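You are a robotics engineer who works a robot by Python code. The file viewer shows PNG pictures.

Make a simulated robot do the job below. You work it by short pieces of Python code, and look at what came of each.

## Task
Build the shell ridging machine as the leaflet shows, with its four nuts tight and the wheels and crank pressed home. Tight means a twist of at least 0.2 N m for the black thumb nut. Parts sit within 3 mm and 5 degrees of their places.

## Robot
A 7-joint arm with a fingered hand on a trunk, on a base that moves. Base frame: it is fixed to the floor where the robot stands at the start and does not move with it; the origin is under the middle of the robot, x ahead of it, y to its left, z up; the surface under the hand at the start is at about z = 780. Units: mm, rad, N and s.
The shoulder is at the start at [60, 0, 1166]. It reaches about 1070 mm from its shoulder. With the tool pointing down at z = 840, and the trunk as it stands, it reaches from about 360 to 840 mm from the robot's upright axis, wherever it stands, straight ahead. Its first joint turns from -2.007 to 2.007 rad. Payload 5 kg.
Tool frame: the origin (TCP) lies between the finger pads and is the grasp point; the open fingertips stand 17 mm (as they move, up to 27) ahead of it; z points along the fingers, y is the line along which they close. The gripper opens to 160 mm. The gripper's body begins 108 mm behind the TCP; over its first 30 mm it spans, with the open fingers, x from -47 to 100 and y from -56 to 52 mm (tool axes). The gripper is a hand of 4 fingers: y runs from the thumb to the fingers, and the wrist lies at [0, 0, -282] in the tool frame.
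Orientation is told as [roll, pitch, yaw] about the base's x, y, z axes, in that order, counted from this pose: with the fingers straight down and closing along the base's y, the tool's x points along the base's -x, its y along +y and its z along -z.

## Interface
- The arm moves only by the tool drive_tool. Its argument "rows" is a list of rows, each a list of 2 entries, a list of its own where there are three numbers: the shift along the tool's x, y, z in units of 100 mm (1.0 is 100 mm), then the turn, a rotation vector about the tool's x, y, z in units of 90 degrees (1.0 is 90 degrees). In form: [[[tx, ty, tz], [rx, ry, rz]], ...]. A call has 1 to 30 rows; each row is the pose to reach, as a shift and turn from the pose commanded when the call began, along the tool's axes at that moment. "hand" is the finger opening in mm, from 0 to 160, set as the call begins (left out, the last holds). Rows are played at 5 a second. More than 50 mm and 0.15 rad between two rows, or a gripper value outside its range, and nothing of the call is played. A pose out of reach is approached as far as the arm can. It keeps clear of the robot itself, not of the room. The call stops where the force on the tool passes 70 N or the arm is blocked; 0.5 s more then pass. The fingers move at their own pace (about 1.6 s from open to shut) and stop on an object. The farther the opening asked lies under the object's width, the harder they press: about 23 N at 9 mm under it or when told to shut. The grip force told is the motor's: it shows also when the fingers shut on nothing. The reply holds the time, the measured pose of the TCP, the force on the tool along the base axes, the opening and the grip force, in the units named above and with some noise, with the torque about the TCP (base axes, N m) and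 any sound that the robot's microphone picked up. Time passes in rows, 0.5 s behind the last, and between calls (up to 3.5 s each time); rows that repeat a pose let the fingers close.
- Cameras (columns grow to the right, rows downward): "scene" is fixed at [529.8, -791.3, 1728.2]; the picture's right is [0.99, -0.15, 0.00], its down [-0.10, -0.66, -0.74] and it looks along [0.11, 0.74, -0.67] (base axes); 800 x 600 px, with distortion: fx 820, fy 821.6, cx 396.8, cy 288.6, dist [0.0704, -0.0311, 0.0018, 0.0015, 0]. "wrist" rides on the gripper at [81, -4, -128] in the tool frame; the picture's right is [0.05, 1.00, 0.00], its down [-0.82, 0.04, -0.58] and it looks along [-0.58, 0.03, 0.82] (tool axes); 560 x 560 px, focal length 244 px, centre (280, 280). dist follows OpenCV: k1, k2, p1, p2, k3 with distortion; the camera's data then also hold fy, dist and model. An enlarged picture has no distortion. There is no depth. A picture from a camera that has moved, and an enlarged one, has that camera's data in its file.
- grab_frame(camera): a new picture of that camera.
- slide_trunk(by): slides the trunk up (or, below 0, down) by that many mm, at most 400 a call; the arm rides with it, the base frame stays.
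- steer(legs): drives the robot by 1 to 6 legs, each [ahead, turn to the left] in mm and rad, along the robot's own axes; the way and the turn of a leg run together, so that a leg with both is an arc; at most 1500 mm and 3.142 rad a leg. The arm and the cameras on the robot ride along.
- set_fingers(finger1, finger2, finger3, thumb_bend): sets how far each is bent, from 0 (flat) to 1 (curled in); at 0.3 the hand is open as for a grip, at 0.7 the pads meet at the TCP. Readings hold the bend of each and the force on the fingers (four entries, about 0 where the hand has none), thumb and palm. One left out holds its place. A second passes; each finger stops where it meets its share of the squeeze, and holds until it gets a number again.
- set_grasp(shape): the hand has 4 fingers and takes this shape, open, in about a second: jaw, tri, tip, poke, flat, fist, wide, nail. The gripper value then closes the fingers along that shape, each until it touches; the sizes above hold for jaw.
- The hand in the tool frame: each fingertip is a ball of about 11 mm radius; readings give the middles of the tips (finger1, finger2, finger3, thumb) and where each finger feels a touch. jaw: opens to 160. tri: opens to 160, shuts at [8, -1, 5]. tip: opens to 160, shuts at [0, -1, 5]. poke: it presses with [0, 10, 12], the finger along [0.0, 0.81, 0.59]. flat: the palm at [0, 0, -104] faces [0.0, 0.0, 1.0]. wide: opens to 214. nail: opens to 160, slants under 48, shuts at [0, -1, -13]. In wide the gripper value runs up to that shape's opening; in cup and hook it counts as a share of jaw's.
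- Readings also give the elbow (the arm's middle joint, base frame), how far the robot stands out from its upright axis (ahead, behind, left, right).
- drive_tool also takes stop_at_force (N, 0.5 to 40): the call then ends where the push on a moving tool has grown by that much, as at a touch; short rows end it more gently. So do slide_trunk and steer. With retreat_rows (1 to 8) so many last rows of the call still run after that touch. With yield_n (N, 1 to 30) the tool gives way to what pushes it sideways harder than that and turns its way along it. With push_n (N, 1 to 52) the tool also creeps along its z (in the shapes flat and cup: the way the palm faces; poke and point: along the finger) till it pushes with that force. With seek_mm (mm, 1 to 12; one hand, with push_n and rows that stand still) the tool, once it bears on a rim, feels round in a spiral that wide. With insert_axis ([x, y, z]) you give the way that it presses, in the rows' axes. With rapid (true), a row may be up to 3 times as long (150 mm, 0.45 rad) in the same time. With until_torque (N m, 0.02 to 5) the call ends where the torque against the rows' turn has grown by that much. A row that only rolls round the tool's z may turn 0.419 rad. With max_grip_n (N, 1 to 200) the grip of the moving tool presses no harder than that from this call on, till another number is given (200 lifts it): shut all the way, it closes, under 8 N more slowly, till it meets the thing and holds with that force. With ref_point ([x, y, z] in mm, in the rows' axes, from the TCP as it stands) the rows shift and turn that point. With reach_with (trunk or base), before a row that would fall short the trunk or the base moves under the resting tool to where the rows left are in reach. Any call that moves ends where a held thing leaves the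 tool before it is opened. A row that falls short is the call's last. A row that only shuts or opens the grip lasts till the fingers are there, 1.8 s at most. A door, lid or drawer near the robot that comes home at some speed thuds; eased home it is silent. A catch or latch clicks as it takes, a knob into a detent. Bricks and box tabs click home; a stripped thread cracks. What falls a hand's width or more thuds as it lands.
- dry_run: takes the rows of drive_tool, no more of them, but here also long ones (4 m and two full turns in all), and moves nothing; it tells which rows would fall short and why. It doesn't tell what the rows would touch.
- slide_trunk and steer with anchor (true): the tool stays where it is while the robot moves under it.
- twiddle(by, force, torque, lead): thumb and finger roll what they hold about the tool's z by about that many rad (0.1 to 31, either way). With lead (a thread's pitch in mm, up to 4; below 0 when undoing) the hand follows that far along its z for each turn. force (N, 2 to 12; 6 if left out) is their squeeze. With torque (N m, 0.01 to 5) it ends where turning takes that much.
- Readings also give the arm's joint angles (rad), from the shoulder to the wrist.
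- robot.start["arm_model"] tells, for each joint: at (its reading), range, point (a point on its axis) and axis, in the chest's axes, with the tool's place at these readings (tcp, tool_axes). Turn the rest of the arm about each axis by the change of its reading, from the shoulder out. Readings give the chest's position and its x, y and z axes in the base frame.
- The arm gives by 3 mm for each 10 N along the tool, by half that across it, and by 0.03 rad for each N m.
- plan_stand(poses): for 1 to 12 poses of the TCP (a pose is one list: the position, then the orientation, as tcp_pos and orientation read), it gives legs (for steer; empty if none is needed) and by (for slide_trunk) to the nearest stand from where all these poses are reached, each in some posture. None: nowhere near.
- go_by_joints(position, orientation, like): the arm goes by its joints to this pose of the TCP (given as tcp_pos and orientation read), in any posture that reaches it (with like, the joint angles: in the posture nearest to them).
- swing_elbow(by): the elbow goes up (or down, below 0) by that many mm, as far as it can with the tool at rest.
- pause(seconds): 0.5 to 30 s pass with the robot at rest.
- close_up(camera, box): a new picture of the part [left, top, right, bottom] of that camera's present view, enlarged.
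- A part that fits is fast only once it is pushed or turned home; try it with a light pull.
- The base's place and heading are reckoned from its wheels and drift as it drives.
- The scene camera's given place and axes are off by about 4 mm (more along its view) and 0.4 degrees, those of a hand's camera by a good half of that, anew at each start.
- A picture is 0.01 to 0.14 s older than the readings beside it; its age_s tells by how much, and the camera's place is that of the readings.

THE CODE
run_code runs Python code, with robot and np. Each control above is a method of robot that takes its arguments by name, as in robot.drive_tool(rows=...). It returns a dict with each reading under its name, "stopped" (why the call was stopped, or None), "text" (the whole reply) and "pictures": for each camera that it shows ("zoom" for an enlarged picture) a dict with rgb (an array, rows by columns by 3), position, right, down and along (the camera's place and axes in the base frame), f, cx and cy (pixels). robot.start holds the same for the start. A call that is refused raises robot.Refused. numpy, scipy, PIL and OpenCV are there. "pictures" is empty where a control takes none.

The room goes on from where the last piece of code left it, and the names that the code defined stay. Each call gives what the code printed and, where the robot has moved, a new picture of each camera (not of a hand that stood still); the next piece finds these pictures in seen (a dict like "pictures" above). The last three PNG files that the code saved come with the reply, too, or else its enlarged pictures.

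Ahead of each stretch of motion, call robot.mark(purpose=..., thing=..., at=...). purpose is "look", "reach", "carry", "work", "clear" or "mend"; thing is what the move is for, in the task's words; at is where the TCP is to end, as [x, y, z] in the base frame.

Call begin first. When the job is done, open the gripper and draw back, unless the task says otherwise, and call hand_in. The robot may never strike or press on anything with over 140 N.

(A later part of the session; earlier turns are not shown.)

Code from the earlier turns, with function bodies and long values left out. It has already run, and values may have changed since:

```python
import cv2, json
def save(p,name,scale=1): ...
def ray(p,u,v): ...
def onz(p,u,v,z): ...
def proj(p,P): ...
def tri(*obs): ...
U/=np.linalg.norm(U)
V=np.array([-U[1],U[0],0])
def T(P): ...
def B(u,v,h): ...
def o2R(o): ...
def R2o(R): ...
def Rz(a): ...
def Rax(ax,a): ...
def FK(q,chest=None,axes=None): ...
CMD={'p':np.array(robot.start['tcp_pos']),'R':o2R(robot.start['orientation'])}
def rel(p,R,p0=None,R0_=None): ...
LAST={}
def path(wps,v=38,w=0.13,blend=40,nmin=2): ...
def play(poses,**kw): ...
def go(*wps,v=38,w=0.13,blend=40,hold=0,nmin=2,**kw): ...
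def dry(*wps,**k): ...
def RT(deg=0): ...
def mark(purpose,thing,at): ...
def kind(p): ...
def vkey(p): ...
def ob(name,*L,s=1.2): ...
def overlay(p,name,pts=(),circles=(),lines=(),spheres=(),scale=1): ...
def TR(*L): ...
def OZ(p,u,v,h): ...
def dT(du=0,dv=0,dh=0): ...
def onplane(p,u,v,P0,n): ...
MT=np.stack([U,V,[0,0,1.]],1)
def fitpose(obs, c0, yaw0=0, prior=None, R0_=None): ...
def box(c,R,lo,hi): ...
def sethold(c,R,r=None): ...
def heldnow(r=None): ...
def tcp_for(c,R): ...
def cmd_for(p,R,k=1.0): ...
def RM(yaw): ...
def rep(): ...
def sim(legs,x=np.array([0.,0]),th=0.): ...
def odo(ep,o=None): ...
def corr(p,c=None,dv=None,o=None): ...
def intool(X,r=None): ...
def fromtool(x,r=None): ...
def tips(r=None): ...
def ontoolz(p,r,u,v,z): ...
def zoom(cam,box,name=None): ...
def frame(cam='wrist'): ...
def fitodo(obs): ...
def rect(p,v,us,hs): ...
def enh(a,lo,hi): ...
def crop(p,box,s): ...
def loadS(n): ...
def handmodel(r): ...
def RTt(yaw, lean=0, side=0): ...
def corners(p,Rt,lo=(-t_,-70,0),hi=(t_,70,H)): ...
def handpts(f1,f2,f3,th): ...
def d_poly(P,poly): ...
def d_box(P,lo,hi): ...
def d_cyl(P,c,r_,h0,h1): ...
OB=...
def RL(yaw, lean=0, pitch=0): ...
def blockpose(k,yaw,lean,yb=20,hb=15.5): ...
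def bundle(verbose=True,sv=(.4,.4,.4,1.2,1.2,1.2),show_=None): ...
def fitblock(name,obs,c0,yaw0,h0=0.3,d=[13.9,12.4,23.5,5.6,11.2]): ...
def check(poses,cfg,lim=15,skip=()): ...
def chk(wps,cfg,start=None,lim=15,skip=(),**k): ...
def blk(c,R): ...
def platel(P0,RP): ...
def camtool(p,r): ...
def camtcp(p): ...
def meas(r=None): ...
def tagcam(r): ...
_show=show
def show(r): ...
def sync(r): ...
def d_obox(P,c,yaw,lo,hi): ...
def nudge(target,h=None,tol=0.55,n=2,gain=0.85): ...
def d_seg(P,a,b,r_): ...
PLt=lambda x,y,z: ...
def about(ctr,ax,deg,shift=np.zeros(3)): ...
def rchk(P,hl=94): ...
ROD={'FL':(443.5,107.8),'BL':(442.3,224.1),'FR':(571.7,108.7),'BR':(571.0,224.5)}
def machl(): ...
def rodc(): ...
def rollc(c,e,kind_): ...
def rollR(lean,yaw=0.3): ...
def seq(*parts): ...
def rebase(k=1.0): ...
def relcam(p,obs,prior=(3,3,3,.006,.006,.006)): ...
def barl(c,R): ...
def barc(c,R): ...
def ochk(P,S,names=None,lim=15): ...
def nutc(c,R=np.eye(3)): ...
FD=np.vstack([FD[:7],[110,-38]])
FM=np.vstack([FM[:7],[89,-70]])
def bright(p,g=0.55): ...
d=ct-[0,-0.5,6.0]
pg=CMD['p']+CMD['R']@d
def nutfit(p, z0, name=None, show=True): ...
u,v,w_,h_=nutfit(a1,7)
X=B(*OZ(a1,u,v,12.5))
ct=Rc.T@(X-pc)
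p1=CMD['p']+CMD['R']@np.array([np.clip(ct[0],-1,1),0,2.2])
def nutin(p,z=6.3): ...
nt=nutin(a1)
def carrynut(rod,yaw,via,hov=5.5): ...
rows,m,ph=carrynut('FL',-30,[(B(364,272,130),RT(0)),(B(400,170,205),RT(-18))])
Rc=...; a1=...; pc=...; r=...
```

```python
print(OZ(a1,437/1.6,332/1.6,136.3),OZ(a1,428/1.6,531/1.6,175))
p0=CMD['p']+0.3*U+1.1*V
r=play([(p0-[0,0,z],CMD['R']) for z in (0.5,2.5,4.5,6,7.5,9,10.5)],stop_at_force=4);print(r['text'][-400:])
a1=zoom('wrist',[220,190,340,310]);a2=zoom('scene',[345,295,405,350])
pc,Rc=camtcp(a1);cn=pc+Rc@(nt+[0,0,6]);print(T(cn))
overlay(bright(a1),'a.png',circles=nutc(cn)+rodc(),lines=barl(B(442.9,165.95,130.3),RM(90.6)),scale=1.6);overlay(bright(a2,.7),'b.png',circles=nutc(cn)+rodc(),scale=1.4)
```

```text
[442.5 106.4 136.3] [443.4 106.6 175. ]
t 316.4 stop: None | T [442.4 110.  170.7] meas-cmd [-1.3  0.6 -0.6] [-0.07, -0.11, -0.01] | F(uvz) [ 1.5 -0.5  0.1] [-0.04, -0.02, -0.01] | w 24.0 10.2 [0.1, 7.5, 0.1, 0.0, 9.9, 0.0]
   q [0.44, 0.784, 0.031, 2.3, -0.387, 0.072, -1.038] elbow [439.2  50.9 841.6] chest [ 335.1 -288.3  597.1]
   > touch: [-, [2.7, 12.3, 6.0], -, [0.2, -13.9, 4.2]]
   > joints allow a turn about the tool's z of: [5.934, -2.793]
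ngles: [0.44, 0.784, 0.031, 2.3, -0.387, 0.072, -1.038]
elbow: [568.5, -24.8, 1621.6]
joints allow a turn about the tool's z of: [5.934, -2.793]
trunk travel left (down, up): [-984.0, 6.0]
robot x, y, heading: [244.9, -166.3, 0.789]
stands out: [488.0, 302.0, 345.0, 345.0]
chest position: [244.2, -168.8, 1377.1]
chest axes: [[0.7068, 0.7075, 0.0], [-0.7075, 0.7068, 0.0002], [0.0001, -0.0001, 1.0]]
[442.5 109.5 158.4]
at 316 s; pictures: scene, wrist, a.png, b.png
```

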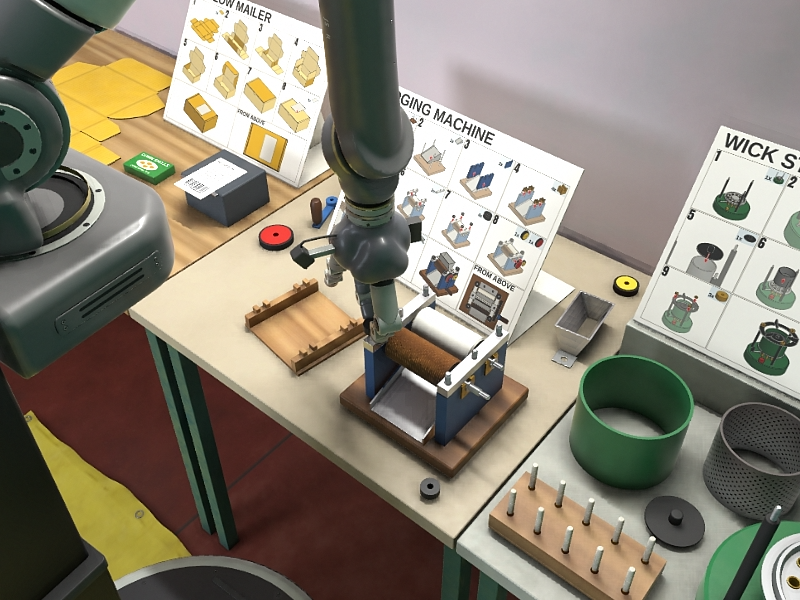

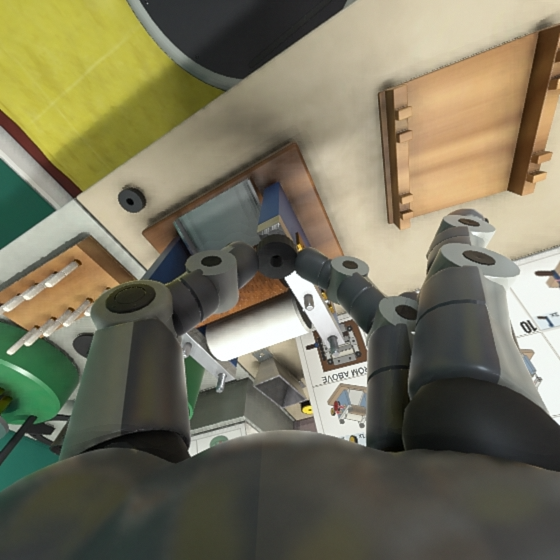

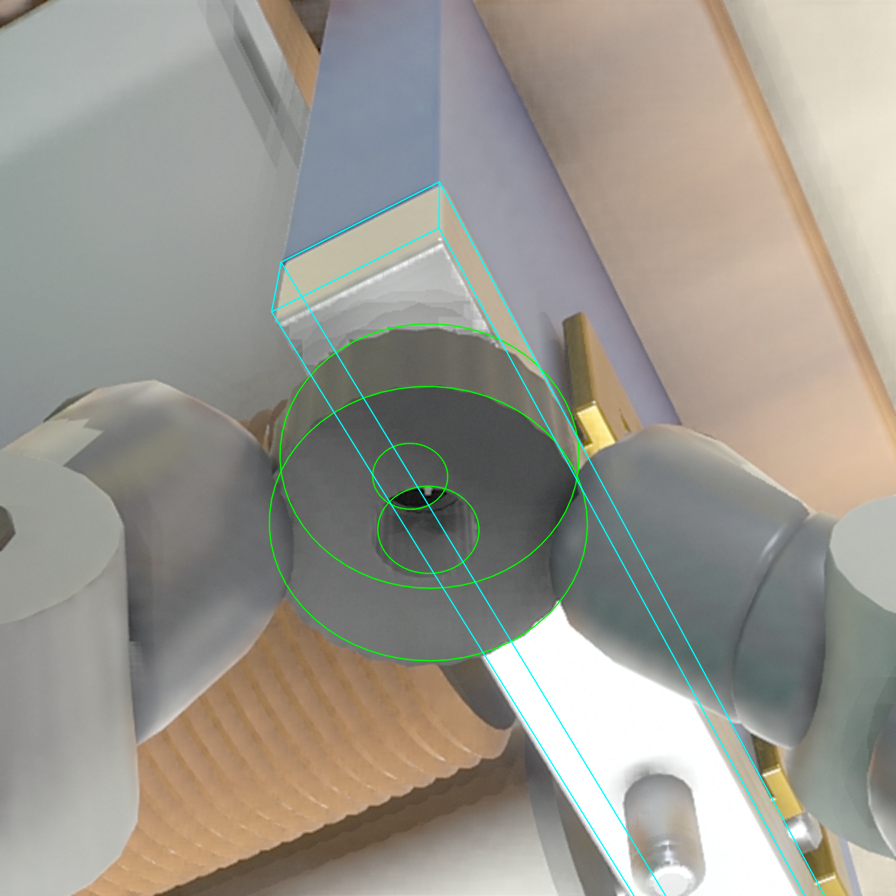

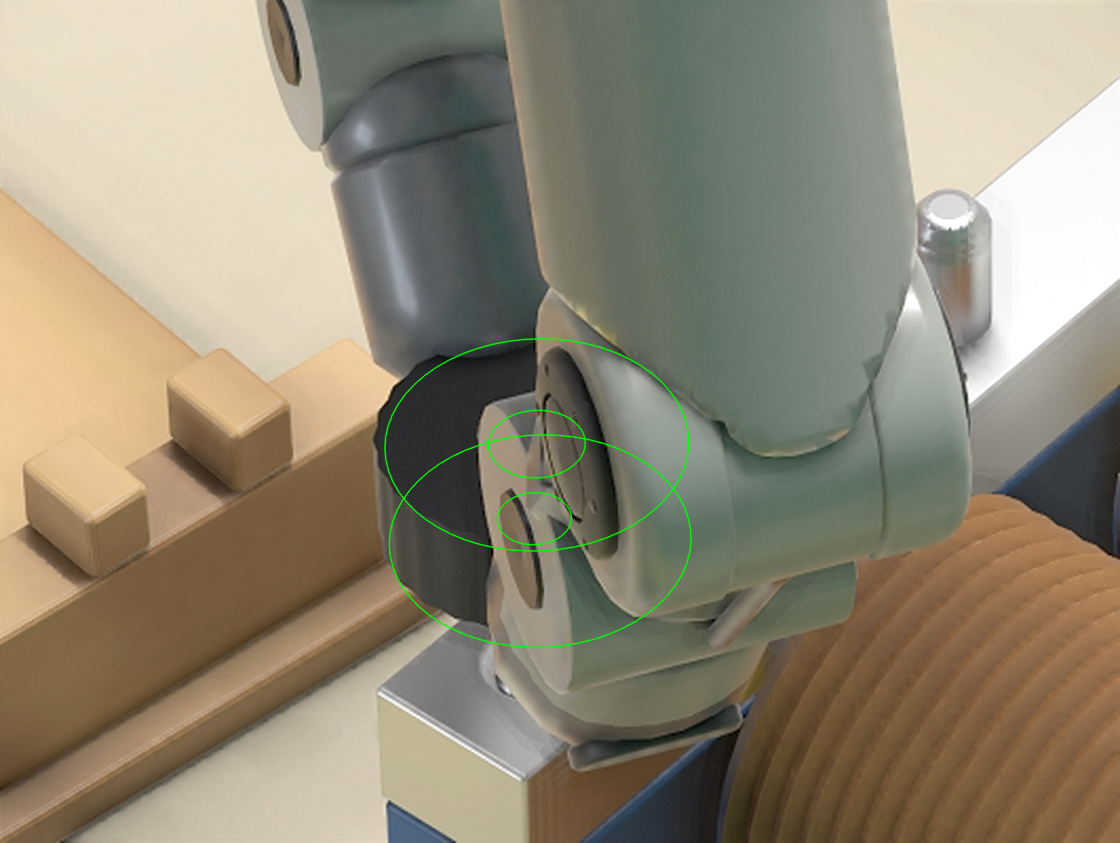

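```python
p0=CMD['p']+0.6*U-0.4*V
r=play([(p0-[0,0,z],CMD['R']) for z in (1,2,3,4,5,6)],stop_at_force=4)
a1=zoom('wrist',[220,190,340,310]);a2=zoom('scene',[345,295,405,350])
pc,Rc=camtcp(a1);cn=pc+Rc@(nt+[0,0,6]);print(T(cn))
overlay(bright(a1),'a.png',circles=nutc(cn)+rodc(),lines=barl(B(442.9,165.95,130.3),RM(90.6)),scale=1.6);overlay(bright(a2,.7),'b.png',circles=nutc(B(443.5,107.8,T(cn)[2]))+rodc(),scale=1.4)
```

```text
t 317.9 stop: None | T [444.2 109.8 165.3] meas-cmd [-0.1  0.9  0. ] [-0.02, -0.09, 0.19] | F(uvz) [-0.7 -1.7  0.2] [-0.04, -0.0, 0.0] | w 23.1 9.9 [0.0, 8.0, 0.0, 0.1, 8.2, 0.0]
   q [0.442, 0.801, 0.026, 2.293, -0.387, 0.059, -1.037] elbow [439.9  56.4 835.4] chest [ 335.  -288.1  597. ]
   > touch: [-, [1.6, 13.4, 5.8], -, [0.0, -14.1, 4.1]]
   > joints allow a turn about the tool's z of: [5.934, -2.793]
[444.4 109.4 153. ]
at 318 s; pictures: scene, wrist, a.png, b.png
```

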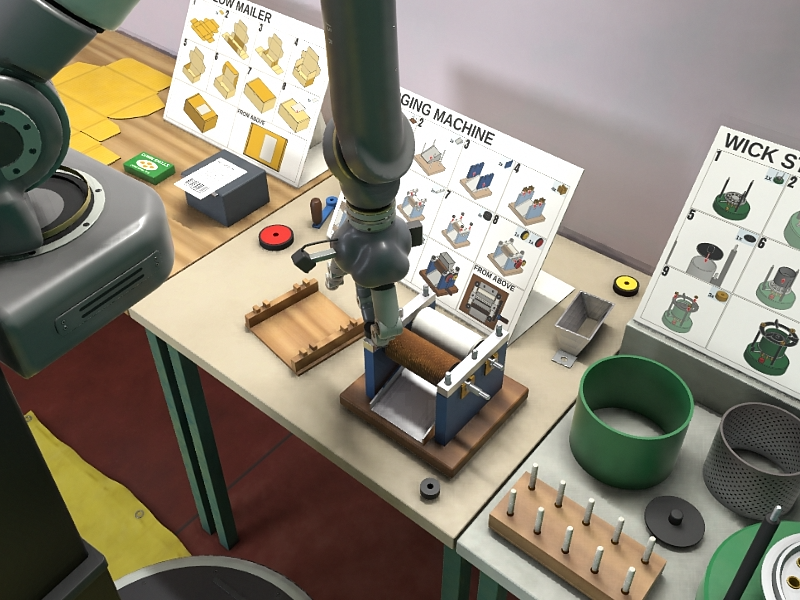

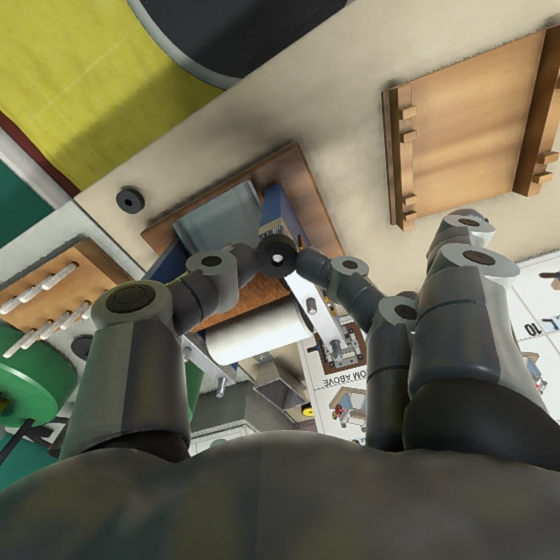

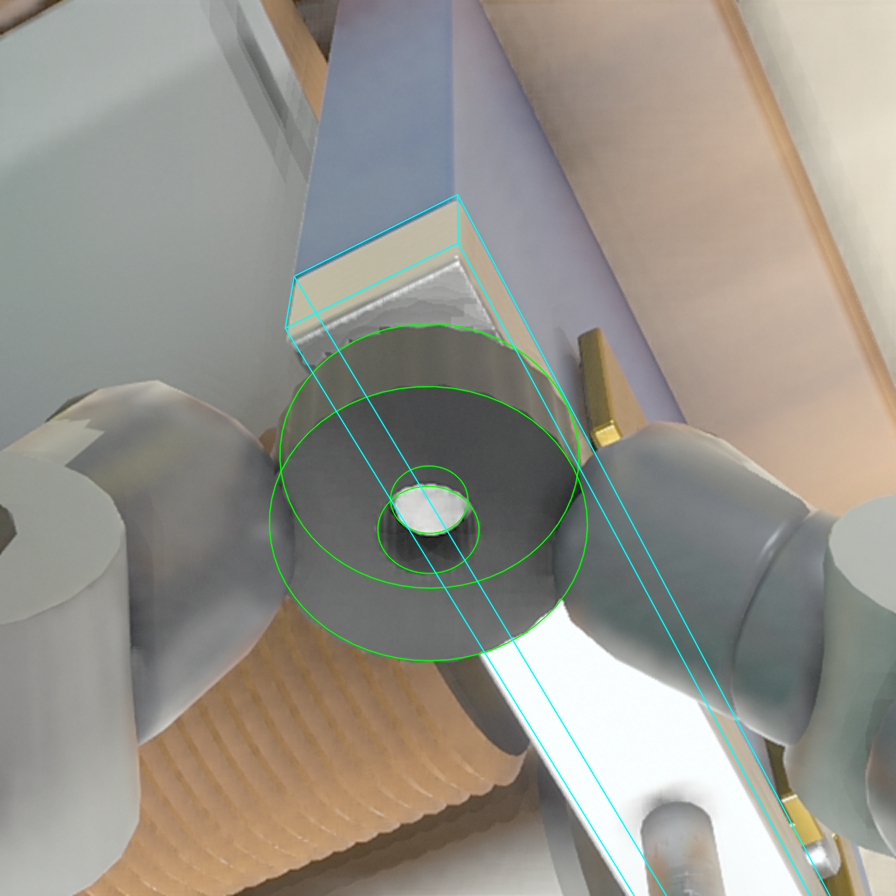

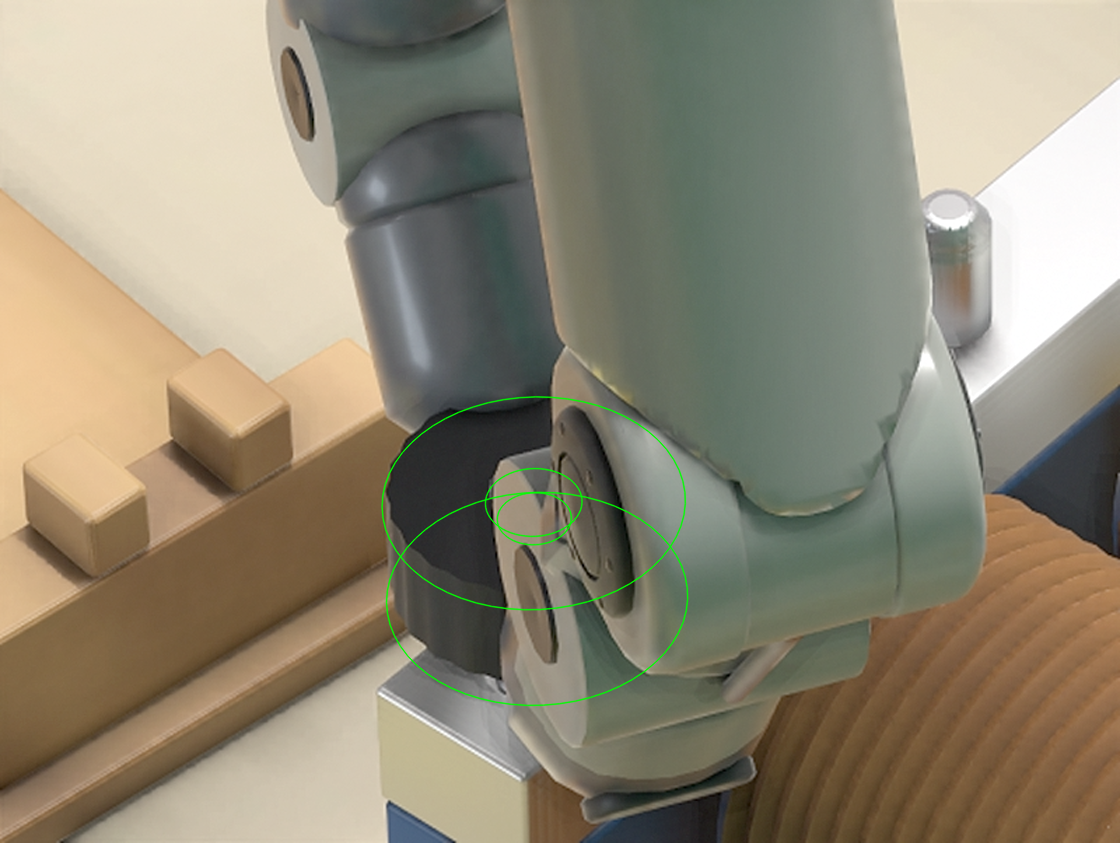

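```python
p0=CMD['p']-0.2*U-0.6*V
r=play([(p0-[0,0,z],CMD['R']) for z in (1,2.5,4,5.5,7,8.5,10,11)],stop_at_force=4);print(r['text'][:0],r.get('sound'))
a1=zoom('wrist',[220,190,340,310]);a2=zoom('scene',[345,300,405,355])
pc,Rc=camtcp(a1);cn=pc+Rc@(nt+[0,0,6]);print(T(cn))
overlay(bright(a1),'a.png',circles=nutc(cn)+rodc(),scale=1.6);overlay(bright(a2,.7),'b.png',circles=nutc(B(443.5,107.8,T(cn)[2]))+rodc(),scale=1.4)
```

```text
t 319.4 stop: stopped in row 5: the force on the tool changed by as much as was asked; the commanded pose now lies on the row's line, as far along as the tool got | T [442.8 109.4 163.2] meas-cmd [0. 0. 0.] [0.0, 0.0, 0.0] | F(uvz) [0.7 0.2 0.2] [0.03, 0.02, 0.0] | w 23.2 10.2 [0.0, 7.9, 0.0, 0.0, 9.1, 0.1]
   q [0.436, 0.808, 0.023, 2.292, -0.386, 0.052, -1.031] elbow [441.5  57.1 834.8] chest [ 335.  -288.1  597. ]
   > touch: [-, [1.8, 12.4, 5.6], -, [-0.2, -14.1, 4.0]]
   > joints allow a turn about the tool's z of: [5.934, -2.793]
 None
[442.9 109.  150.9]
at 319 s; pictures: scene, wrist, a.png, b.png
```

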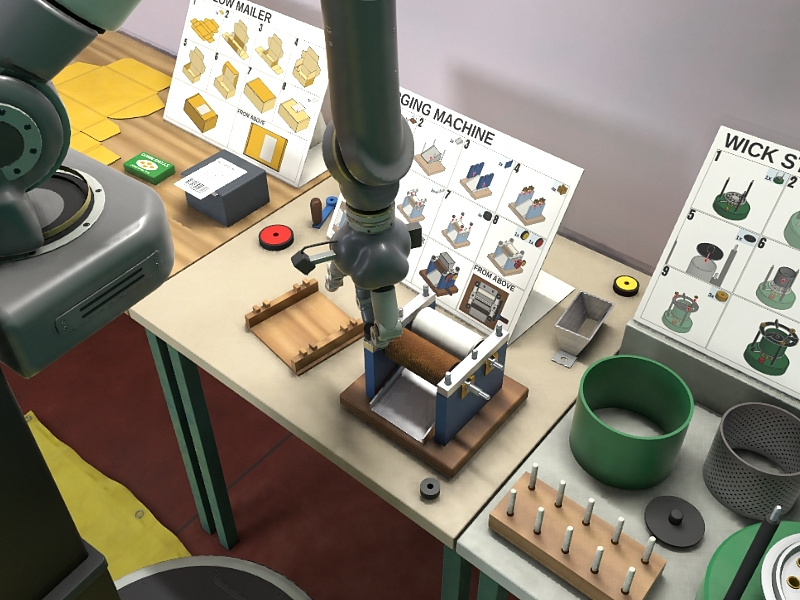

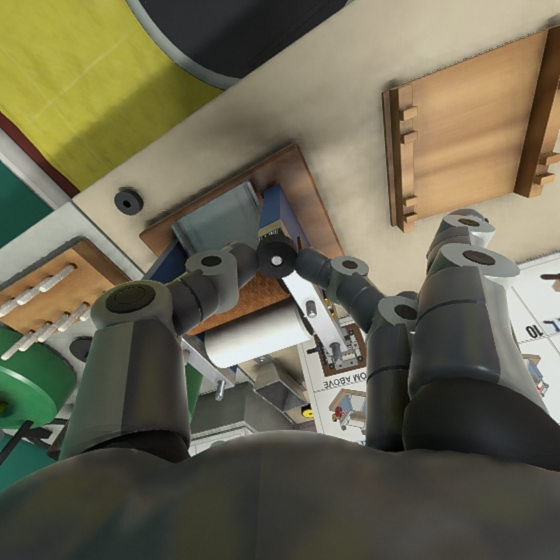

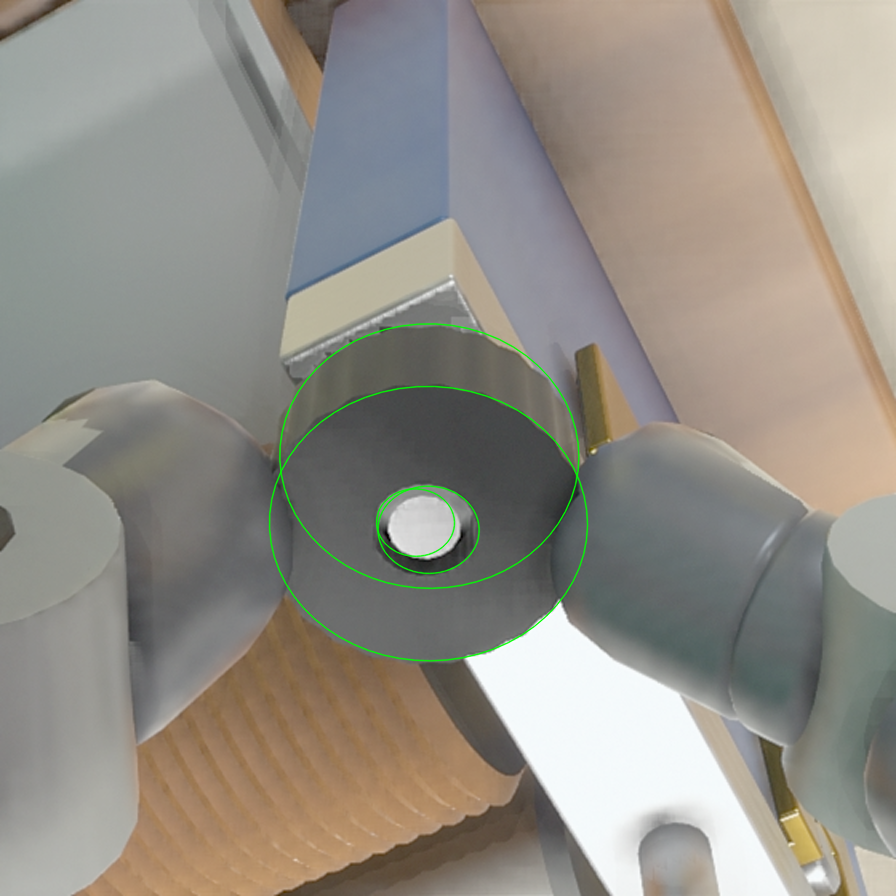

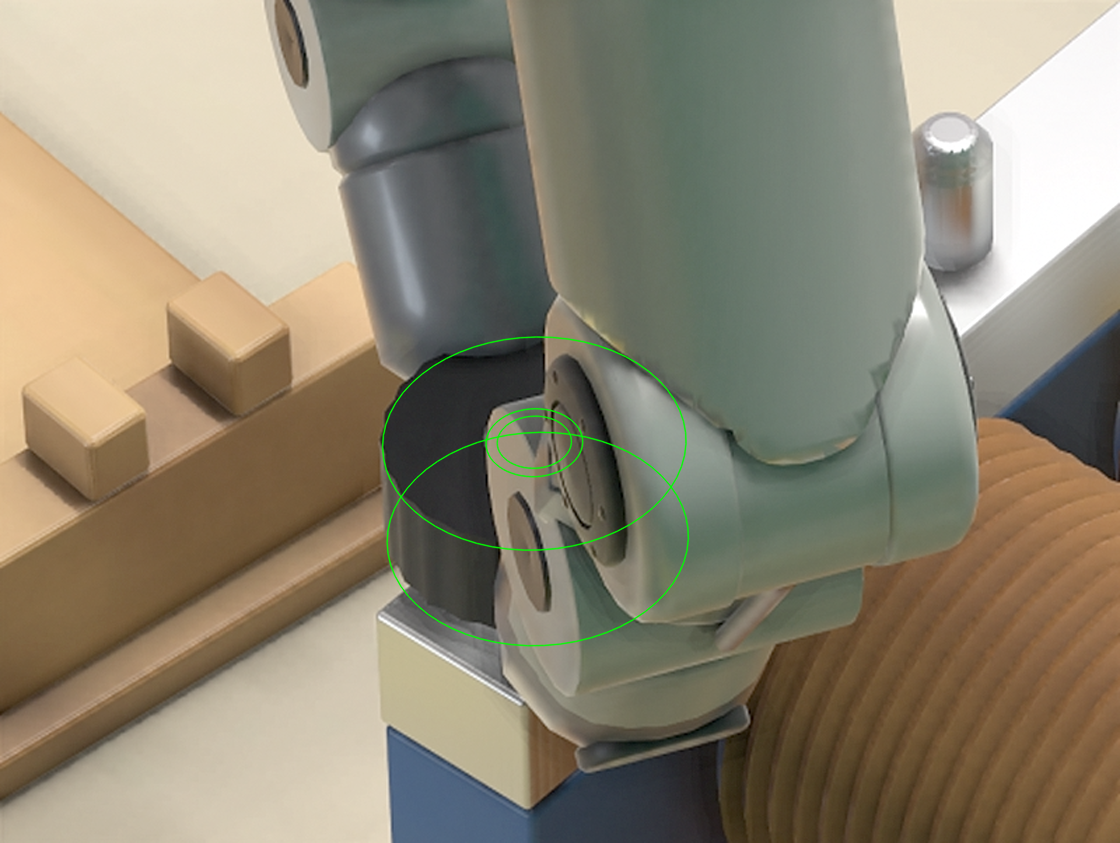

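```python
mark('work','black thumb nut',dT(0,0,-9))
r=robot.twiddle(by=6.3,force=6,torque=0.28,lead=1.25);sync(r);show(r);print(r['text'])
a1=zoom('wrist',[220,190,340,310]);a2=zoom('scene',[345,300,405,355])
overlay(bright(a1),'a.png',circles=rodc(),scale=1.6);overlay(bright(a2,.7),'b.png',circles=nutc(B(443.5,107.8,150.9))+rodc(),scale=1.4)
```

```text
t 338.9 stop: None | T [442.9 108.1 162.2] meas-cmd [0. 0. 0.] [0.0, 0.0, 0.0] | F(uvz) [-0.2 -0.1  0.6] [0.03, 0.02, 0.01] | w 33.0 0.1 [0.0, 0.0, 0.1, 0.1, 0.0, 0.1]
   q [0.257, 0.82, -0.159, 2.292, 1.203, 0.141, 0.559] elbow [395.   78.6 828.1] chest [ 334.8 -288.1  597. ]
   > mean force: [0.12, -0.1, 0.35]
   > fingers rolled: 6.301
   > strokes: 3
time_s: 338.9
tcp_pos: [622.9, 4.4, 941.8]
orientation: [0.002, -0.004, -2.982]
force: [-0.2, 0.1, 0.6]
mean force: [0.12, -0.1, 0.35]
ft_torque: [0.03, -0.01, 0.01]
gripper_width: 33.0
gripper_force: 0.1
shape: tip
bend: [0.02, 0.61, 0.02, 0.62]
finger forces: [0.0, 0.0, 0.1, 0.1, 0.0, 0.1]
fingertips: [[30.1, 122.3, -13.5], [0.1, 27.2, 7.4], [-30.5, 123.9, -15.0], [0.0, -30.1, 3.7]]
joint angles: [0.257, 0.82, -0.159, 2.292, 1.203, 0.141, 0.559]
elbow: [560.4, 26.7, 1608.1]
trunk travel left (down, up): [-984.0, 6.0]
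robot x, y, heading: [244.9, -166.3, 0.789]
stands out: [487.0, 302.0, 345.0, 345.0]
chest position: [244.2, -168.5, 1377.0]
chest axes: [[0.7067, 0.7075, -0.0001], [-0.7075, 0.7067, 0.0], [0.0001, 0.0, 1.0]]
fingers rolled: 6.301
strokes: 3
at 339 s; pictures: scene, wrist, a.png, b.png
```

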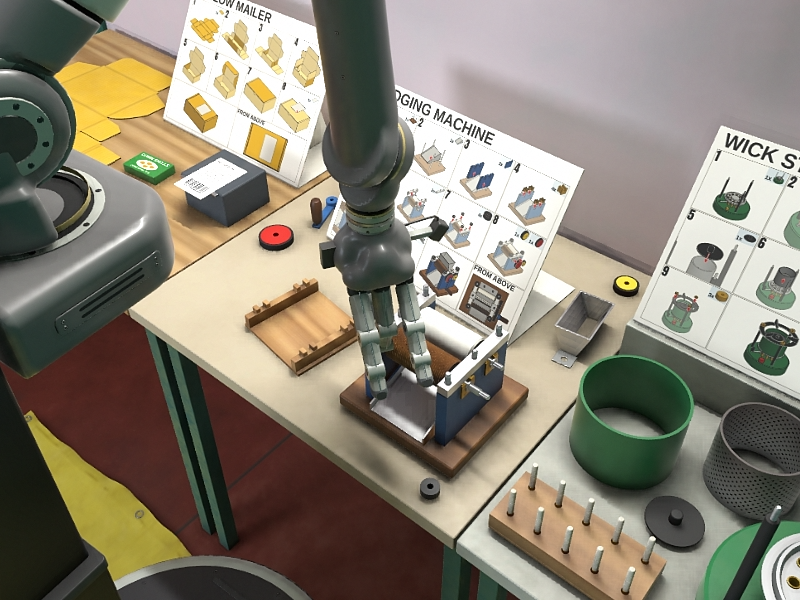

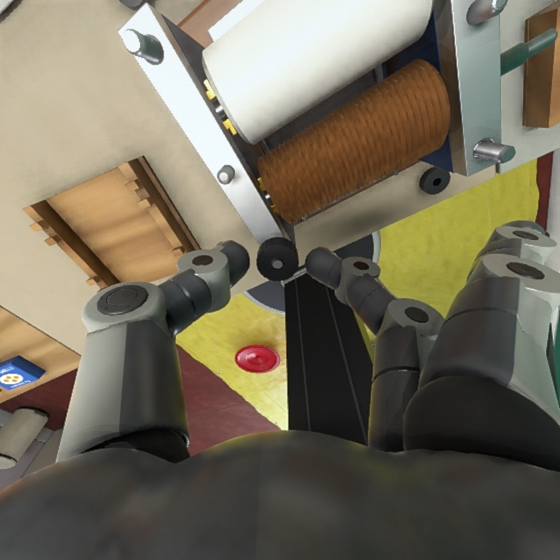

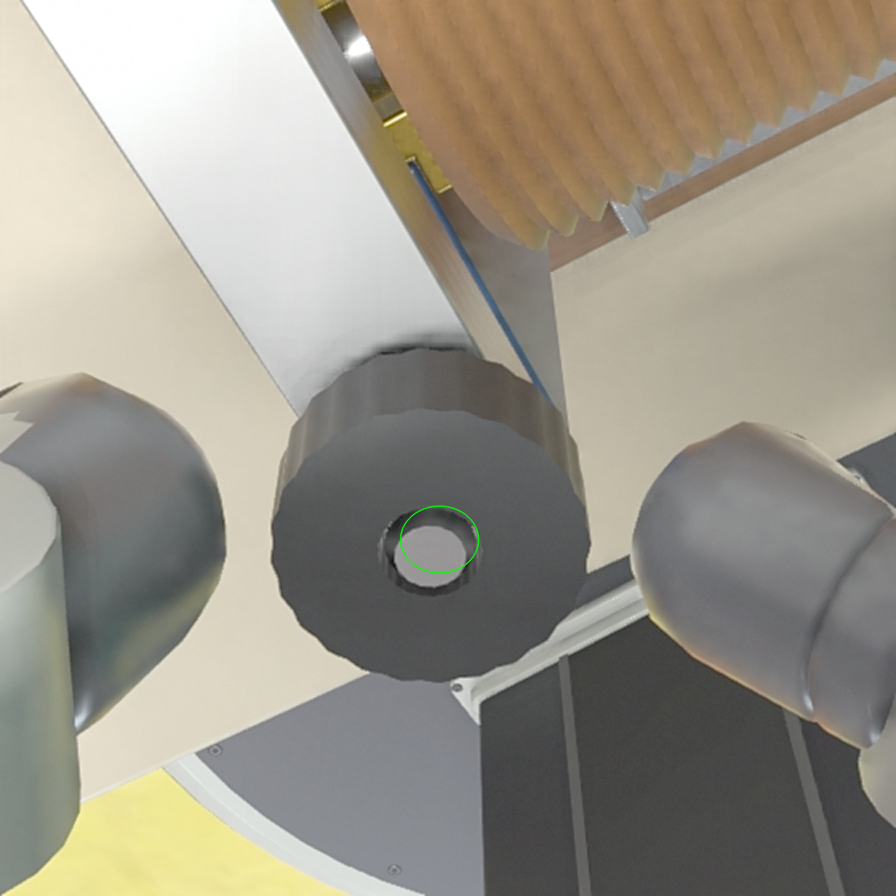

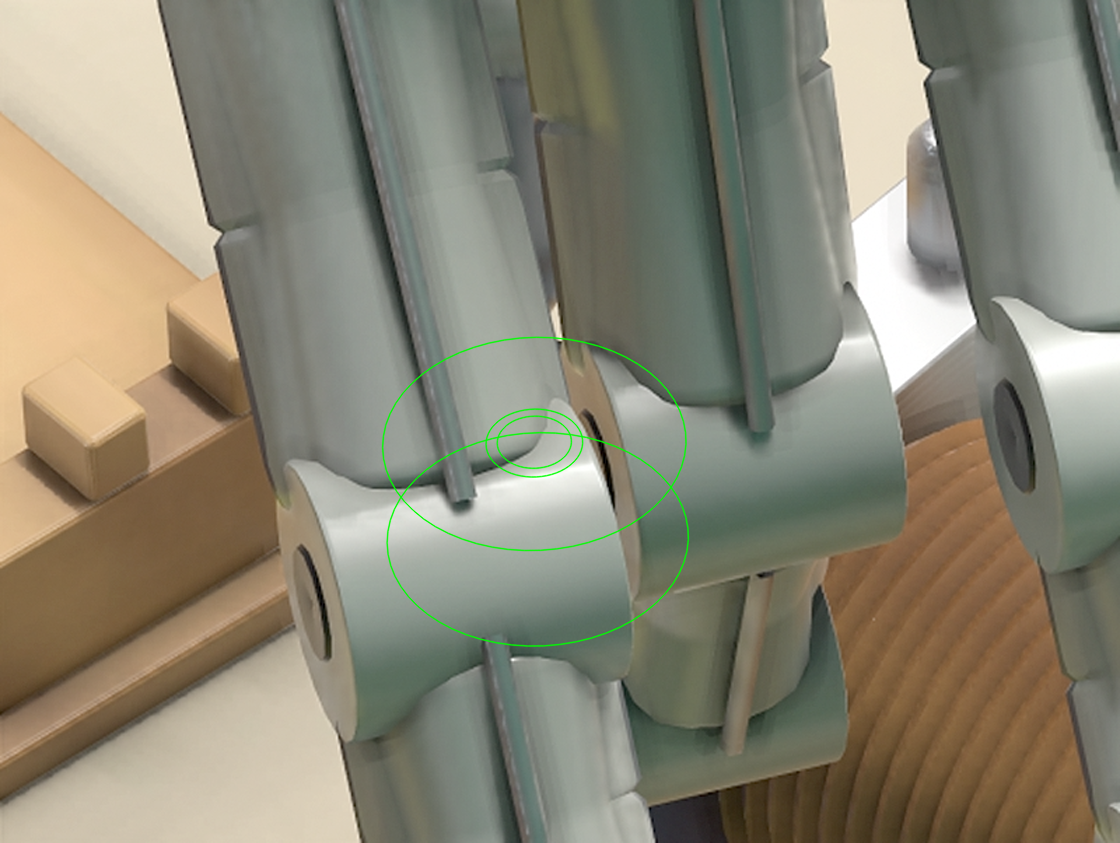

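```python
def yawnow(R=None):
    R=CMD['R'] if R is None else R;y=R[:,1];return np.degrees(np.arctan2(y@V,y@U))-180
print(yawnow(),[round(float(np.degrees(np.arccos(-CMD['R'][2,2]))),2)])
a2=zoom('scene',[350,265,520,400]);overlay(a2,'b.png',lines=barl(B(442.9,165.95,130.3),RM(90.6))+barl(B(571.35,166.6,130.3),RM(90.35)),circles=rodc(),scale=1.5)
x=ontoolz(a1,a1,430/1.6,551/1.6,5.0);print('nut top centre in tool',x)
for ang in (2.7,3.1,3.45):
    rows=[[[0,0,0.006*(i+1)/9],[0,0,ang*(i+1)/9/(np.pi/2)]] for i in range(9)]
    print(ang,robot.dry_run(rows=rows)['text'].split('fingertips')[0])
```

```text
-211.29066683216982 [0.27]
nut top centre in tool [-1. -0.  5.]
2.7 every row is in reach

3.1 would fall short: row 9 (row 9: the arm would meet the robot's body; short by 0.0 mm and 0.175 rad; another posture of the arm reaches the last pose; with reach_with the robot looks for a place from which the rows are in reach)

3.45 would fall short: row 8, 9 (row 8: the arm would meet the robot's body; short by 1.0 mm and 0.14 rad; another posture of the arm reaches the last pose; with reach_with the robot looks for a place from which the rows are in reach)
at 339 s; pictures: scene, wrist, b.png
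```

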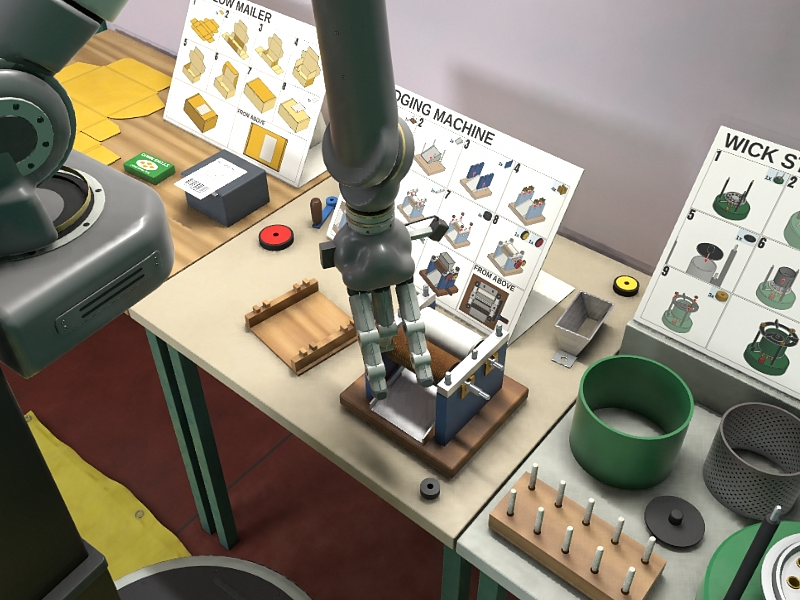

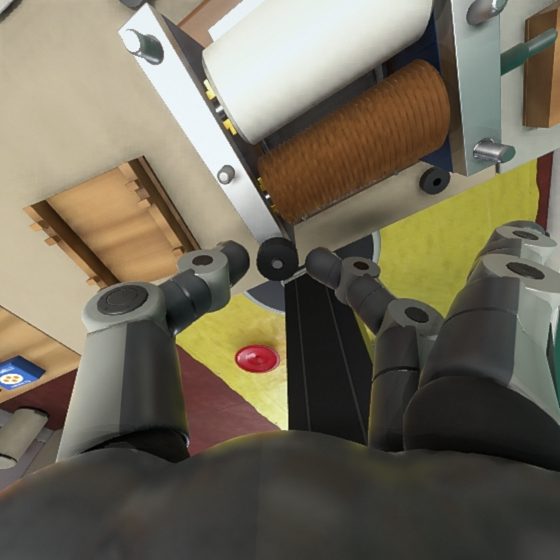

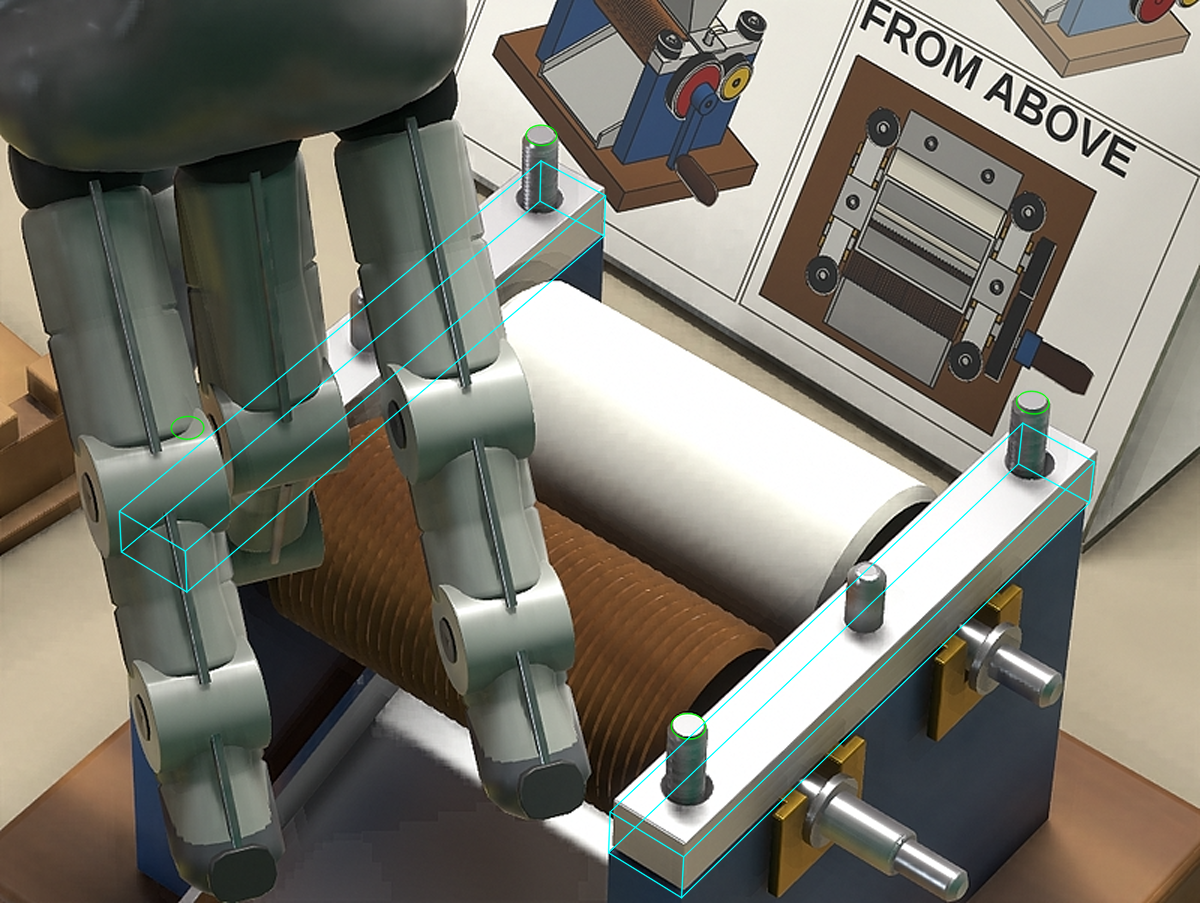

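```python
def roll(ang,dz=0,step=0.41,pre=0,post=0,**kw):
    n=int(np.ceil(abs(ang)/step+0.8));wt=np.ones(n);
    if n>2: wt[0]=wt[-1]=0.6
    f=np.cumsum(wt)/wt.sum()
    p0,R0c=CMD['p'],CMD['R']
    P=[(p0,R0c)]*pre+[(p0+R0c[:,2]*dz*t,R0c@Rax([0,0,1],ang*t)) for t in f]
    return play(P+[P[-1]]*post,**kw)
p0=CMD['p']+CMD['R']@np.array([-0.5,0,0.5])
r=play([(p0,CMD['R'])]*2,hand=21,max_grip_n=200);print(r['fingertips'],r['bend'])
try:
    r=roll(2.3,0.45,until_torque=0.2);print(r['fingertips'],r['bend'])
except robot.Refused as e: print('refused',e)
a1=zoom('wrist',[220,190,340,310]);a2=zoom('scene',[345,300,405,355])
overlay(bright(a1),'a.png',circles=rodc(),scale=1.6);overlay(bright(a2,.7),'b.png',circles=nutc(B(443.5,107.8,150.9))+rodc(),scale=1.4)
```

```text
t 340.0 stop: None | T [442.9 108.1 161.9] meas-cmd [0.2 0.4 0.2] [-0.01, -0.0, -0.01] | F(uvz) [-0.  -0.6 -0.3] [-0.03, -0.03, 0.03] | w 22.3 3.0 [0.0, 3.5, 0.0, 0.1, 3.5, 0.0]
   q [0.257, 0.82, -0.157, 2.292, 1.204, 0.141, 0.559] elbow [395.1  76.5 829.5] chest [ 334.8 -288.1  597. ]
   > touch: [-, [0.3, 13.1, 6.4], -, [1.0, -13.8, 4.5]]
   > joints allow a turn about the tool's z of: [2.793, -5.934]
[[29.5, 114.0, -6.0], [0.4, 20.5, 6.0], [-30.1, 111.6, -3.9], [0.5, -23.7, 3.6]] [0.1, 0.65, 0.13, 0.64]
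t 341.8 stop: None | T [445.  108.1 159.9] meas-cmd [ 2.3  0.4 -1.3] [0.21, 0.22, -0.36] | F(uvz) [ 0.4 -1.  -0.8] [-0.02, -0.01, 0.04] | w 22.3 3.6 [0.0, 3.4, 0.1, 0.0, 3.6, 0.0]
   q [-0.086, 0.916, -0.508, 2.293, 1.447, 0.466, 2.576] elbow [297.7  98.7 806.7] chest [ 335.3 -287.2  597.8]
   > touch: [-, [-1.0, 13.2, 6.3], -, [0.0, -13.1, 4.0]]
   > joints allow a turn about the tool's z of: [0.349, -6.283]
[[29.5, 114.0, -6.0], [0.4, 20.5, 6.0], [-30.1, 107.2, -2.1], [0.5, -23.7, 3.6]] [0.1, 0.65, 0.16, 0.64]
at 342 s; pictures: scene, wrist, a.png, b.png
```

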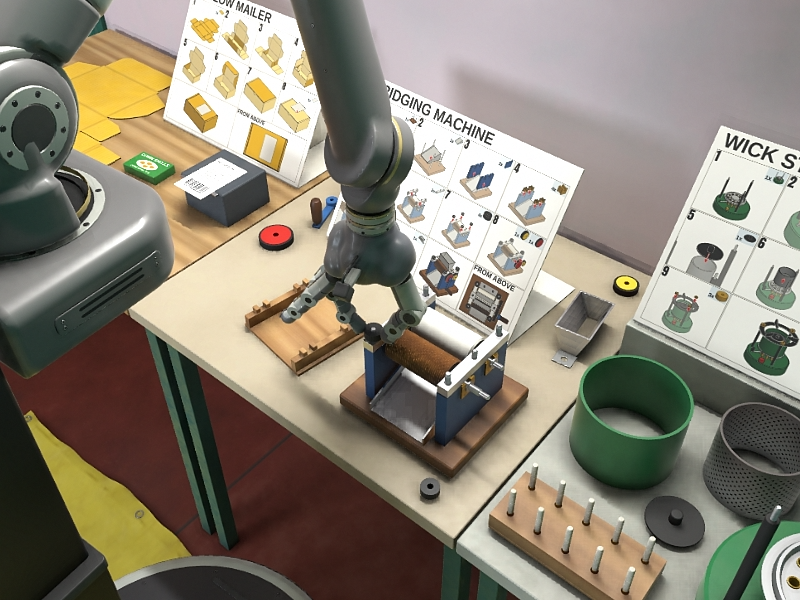

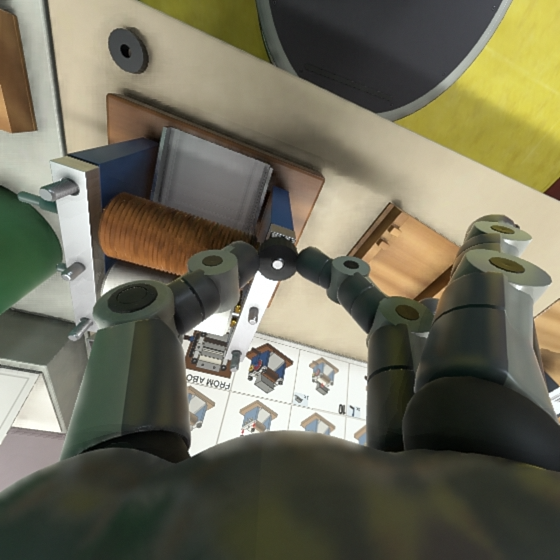

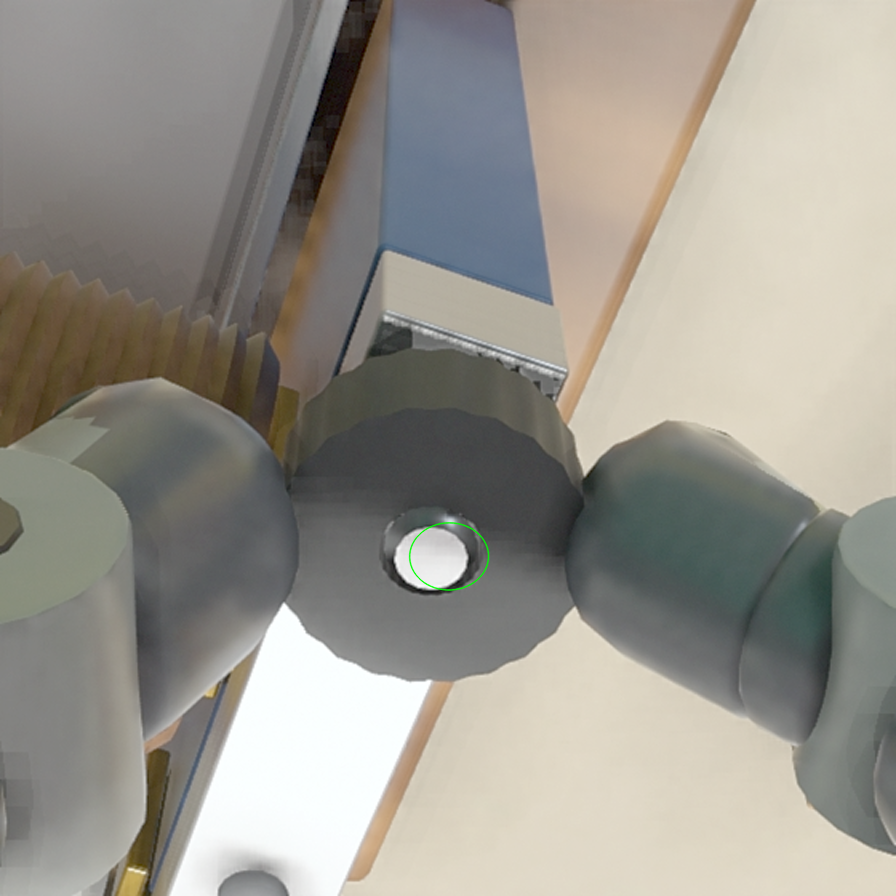

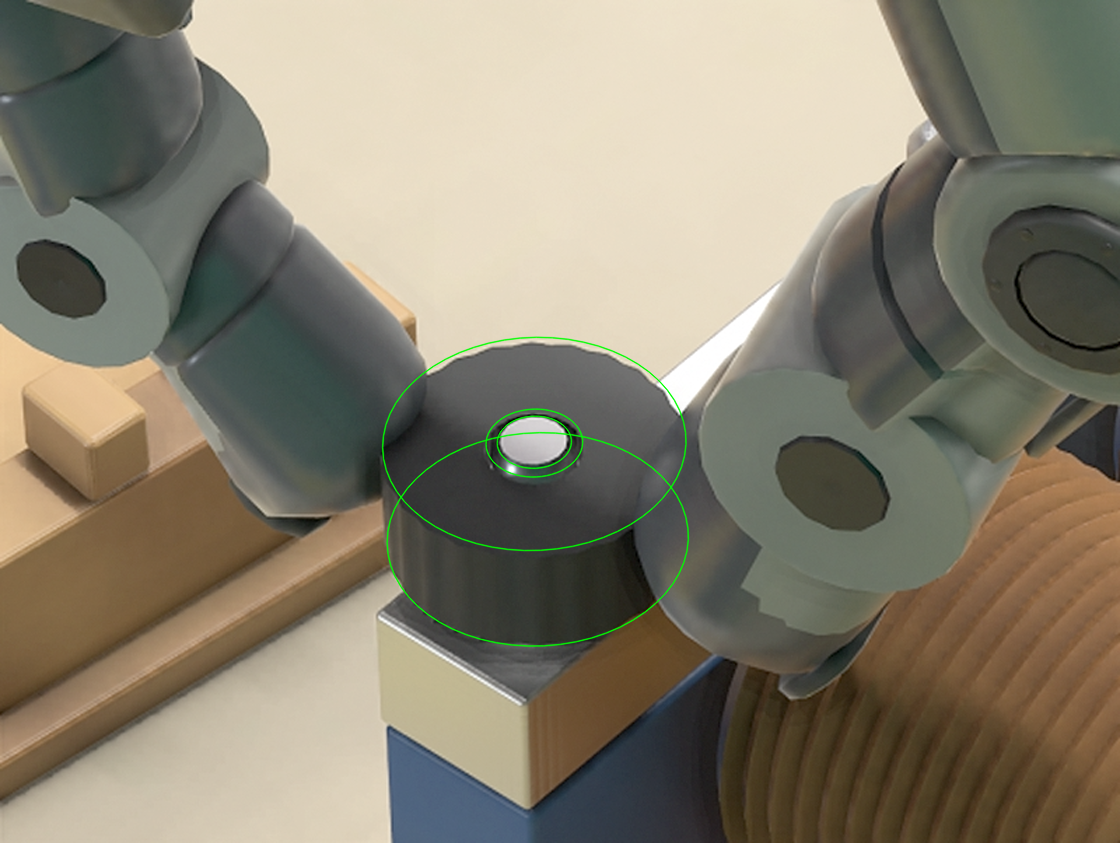

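```python
_show_full=_show
def brief(r):
    global LAST
    import io,contextlib
    with contextlib.redirect_stdout(io.StringIO()): _show_full(r)
def strokes(n,ang,hmin,grip=17,tq=0.1,first_back=None,op=32):
    global _show
    _show=brief
    try:
        for i in range(n):
            back=first_back if (i==0 and first_back is not None) else ang
            if back>0:
                r=roll(-back,0,hand=op,max_grip_n=200)
                if r['stopped']: print('back stopped',r['stopped']);return r
            fb=MT.T@np.array(r['force']) if back>0 else 0
            dz=float(np.clip(T(CMD['p'])[2]-hmin,0,ang/2/np.pi*1.25))
            r=roll(ang,dz,pre=1,hand=grip,max_grip_n=200,until_torque=tq)
            print(i,'t',r['time_s'],'h',round(T(CMD['p'])[2],1),'w',r['gripper_width'],'g',r['gripper_force'],'F',MT.T@np.array(r['force']),'Fb',fb,'tz',r['ft_torque'][2],'touch',[r.get('touch',[0]*4)[k] for k in (1,3)],'J7',r['joint angles'][6],r['stopped'],r.get('sound',''))
            if r['stopped']: return r
        return r
    finally: _show=_show_full
r=strokes(7,2.5,158.7,first_back=2.32)
a1=zoom('wrist',[220,190,340,310]);a2=zoom('scene',[345,300,405,355])
overlay(bright(a1),'a.png',circles=rodc(),scale=1.6);overlay(bright(a2,.7),'b.png',circles=nutc(B(443.5,107.8,146.8))+rodc(),scale=1.4)
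```

```text
0 t 346.2 h 160.7 w 22.0 g 12.5 F [ 0.2 -0.5 -0.5] Fb [-0.4 -0.7 -0.7] tz 0.05 touch [[0.7, 13.5, 6.4], [-0.6, -12.4, 4.6]] J7 2.756 None 
1 t 350.9 h 160.2 w 22.3 g 13.6 F [-2.3  2.  -1. ] Fb [-0.1  0.2 -0.2] tz 0.06 touch [[1.2, 12.1, 6.0], [-0.6, -13.6, 3.7]] J7 2.765 None 
2 t 355.4 h 159.7 w 22.2 g 13.6 F [-0.5  0.3  0.5] Fb [-0.3  0.8 -0.2] tz 0.02 touch [[-1.6, 13.6, 5.7], [1.2, -13.7, 3.9]] J7 2.747 None 
3 t 360.0 h 159.2 w 21.3 g 12.0 F [-1.4  2.5  2. ] Fb [-0.5 -0.2  0.2] tz 0.02 touch [[2.4, 12.8, 5.8], [0.6, -14.4, 3.4]] J7 2.758 None 
4 t 364.7 h 158.7 w 22.1 g 12.9 F [-1.9 -0.8  0.6] Fb [-0.6 -1.  -0.1] tz 0.03 touch [[1.4, 12.5, 5.3], [-0.3, -12.9, 3.4]] J7 2.73 None 
5 t 369.6 h 161.5 w 21.4 g 11.7 F [ 1.5 -2.1  0.3] Fb [ 0.3  0.5 -0.1] tz 0.14 touch [[0.1, 12.8, 6.0], [0.0, -12.3, 5.4]] J7 2.71 stopped in row 8: the torque grew by the amount asked; the commanded pose is now the measured one
at 370 s; pictures: scene, wrist, a.png, b.png
```

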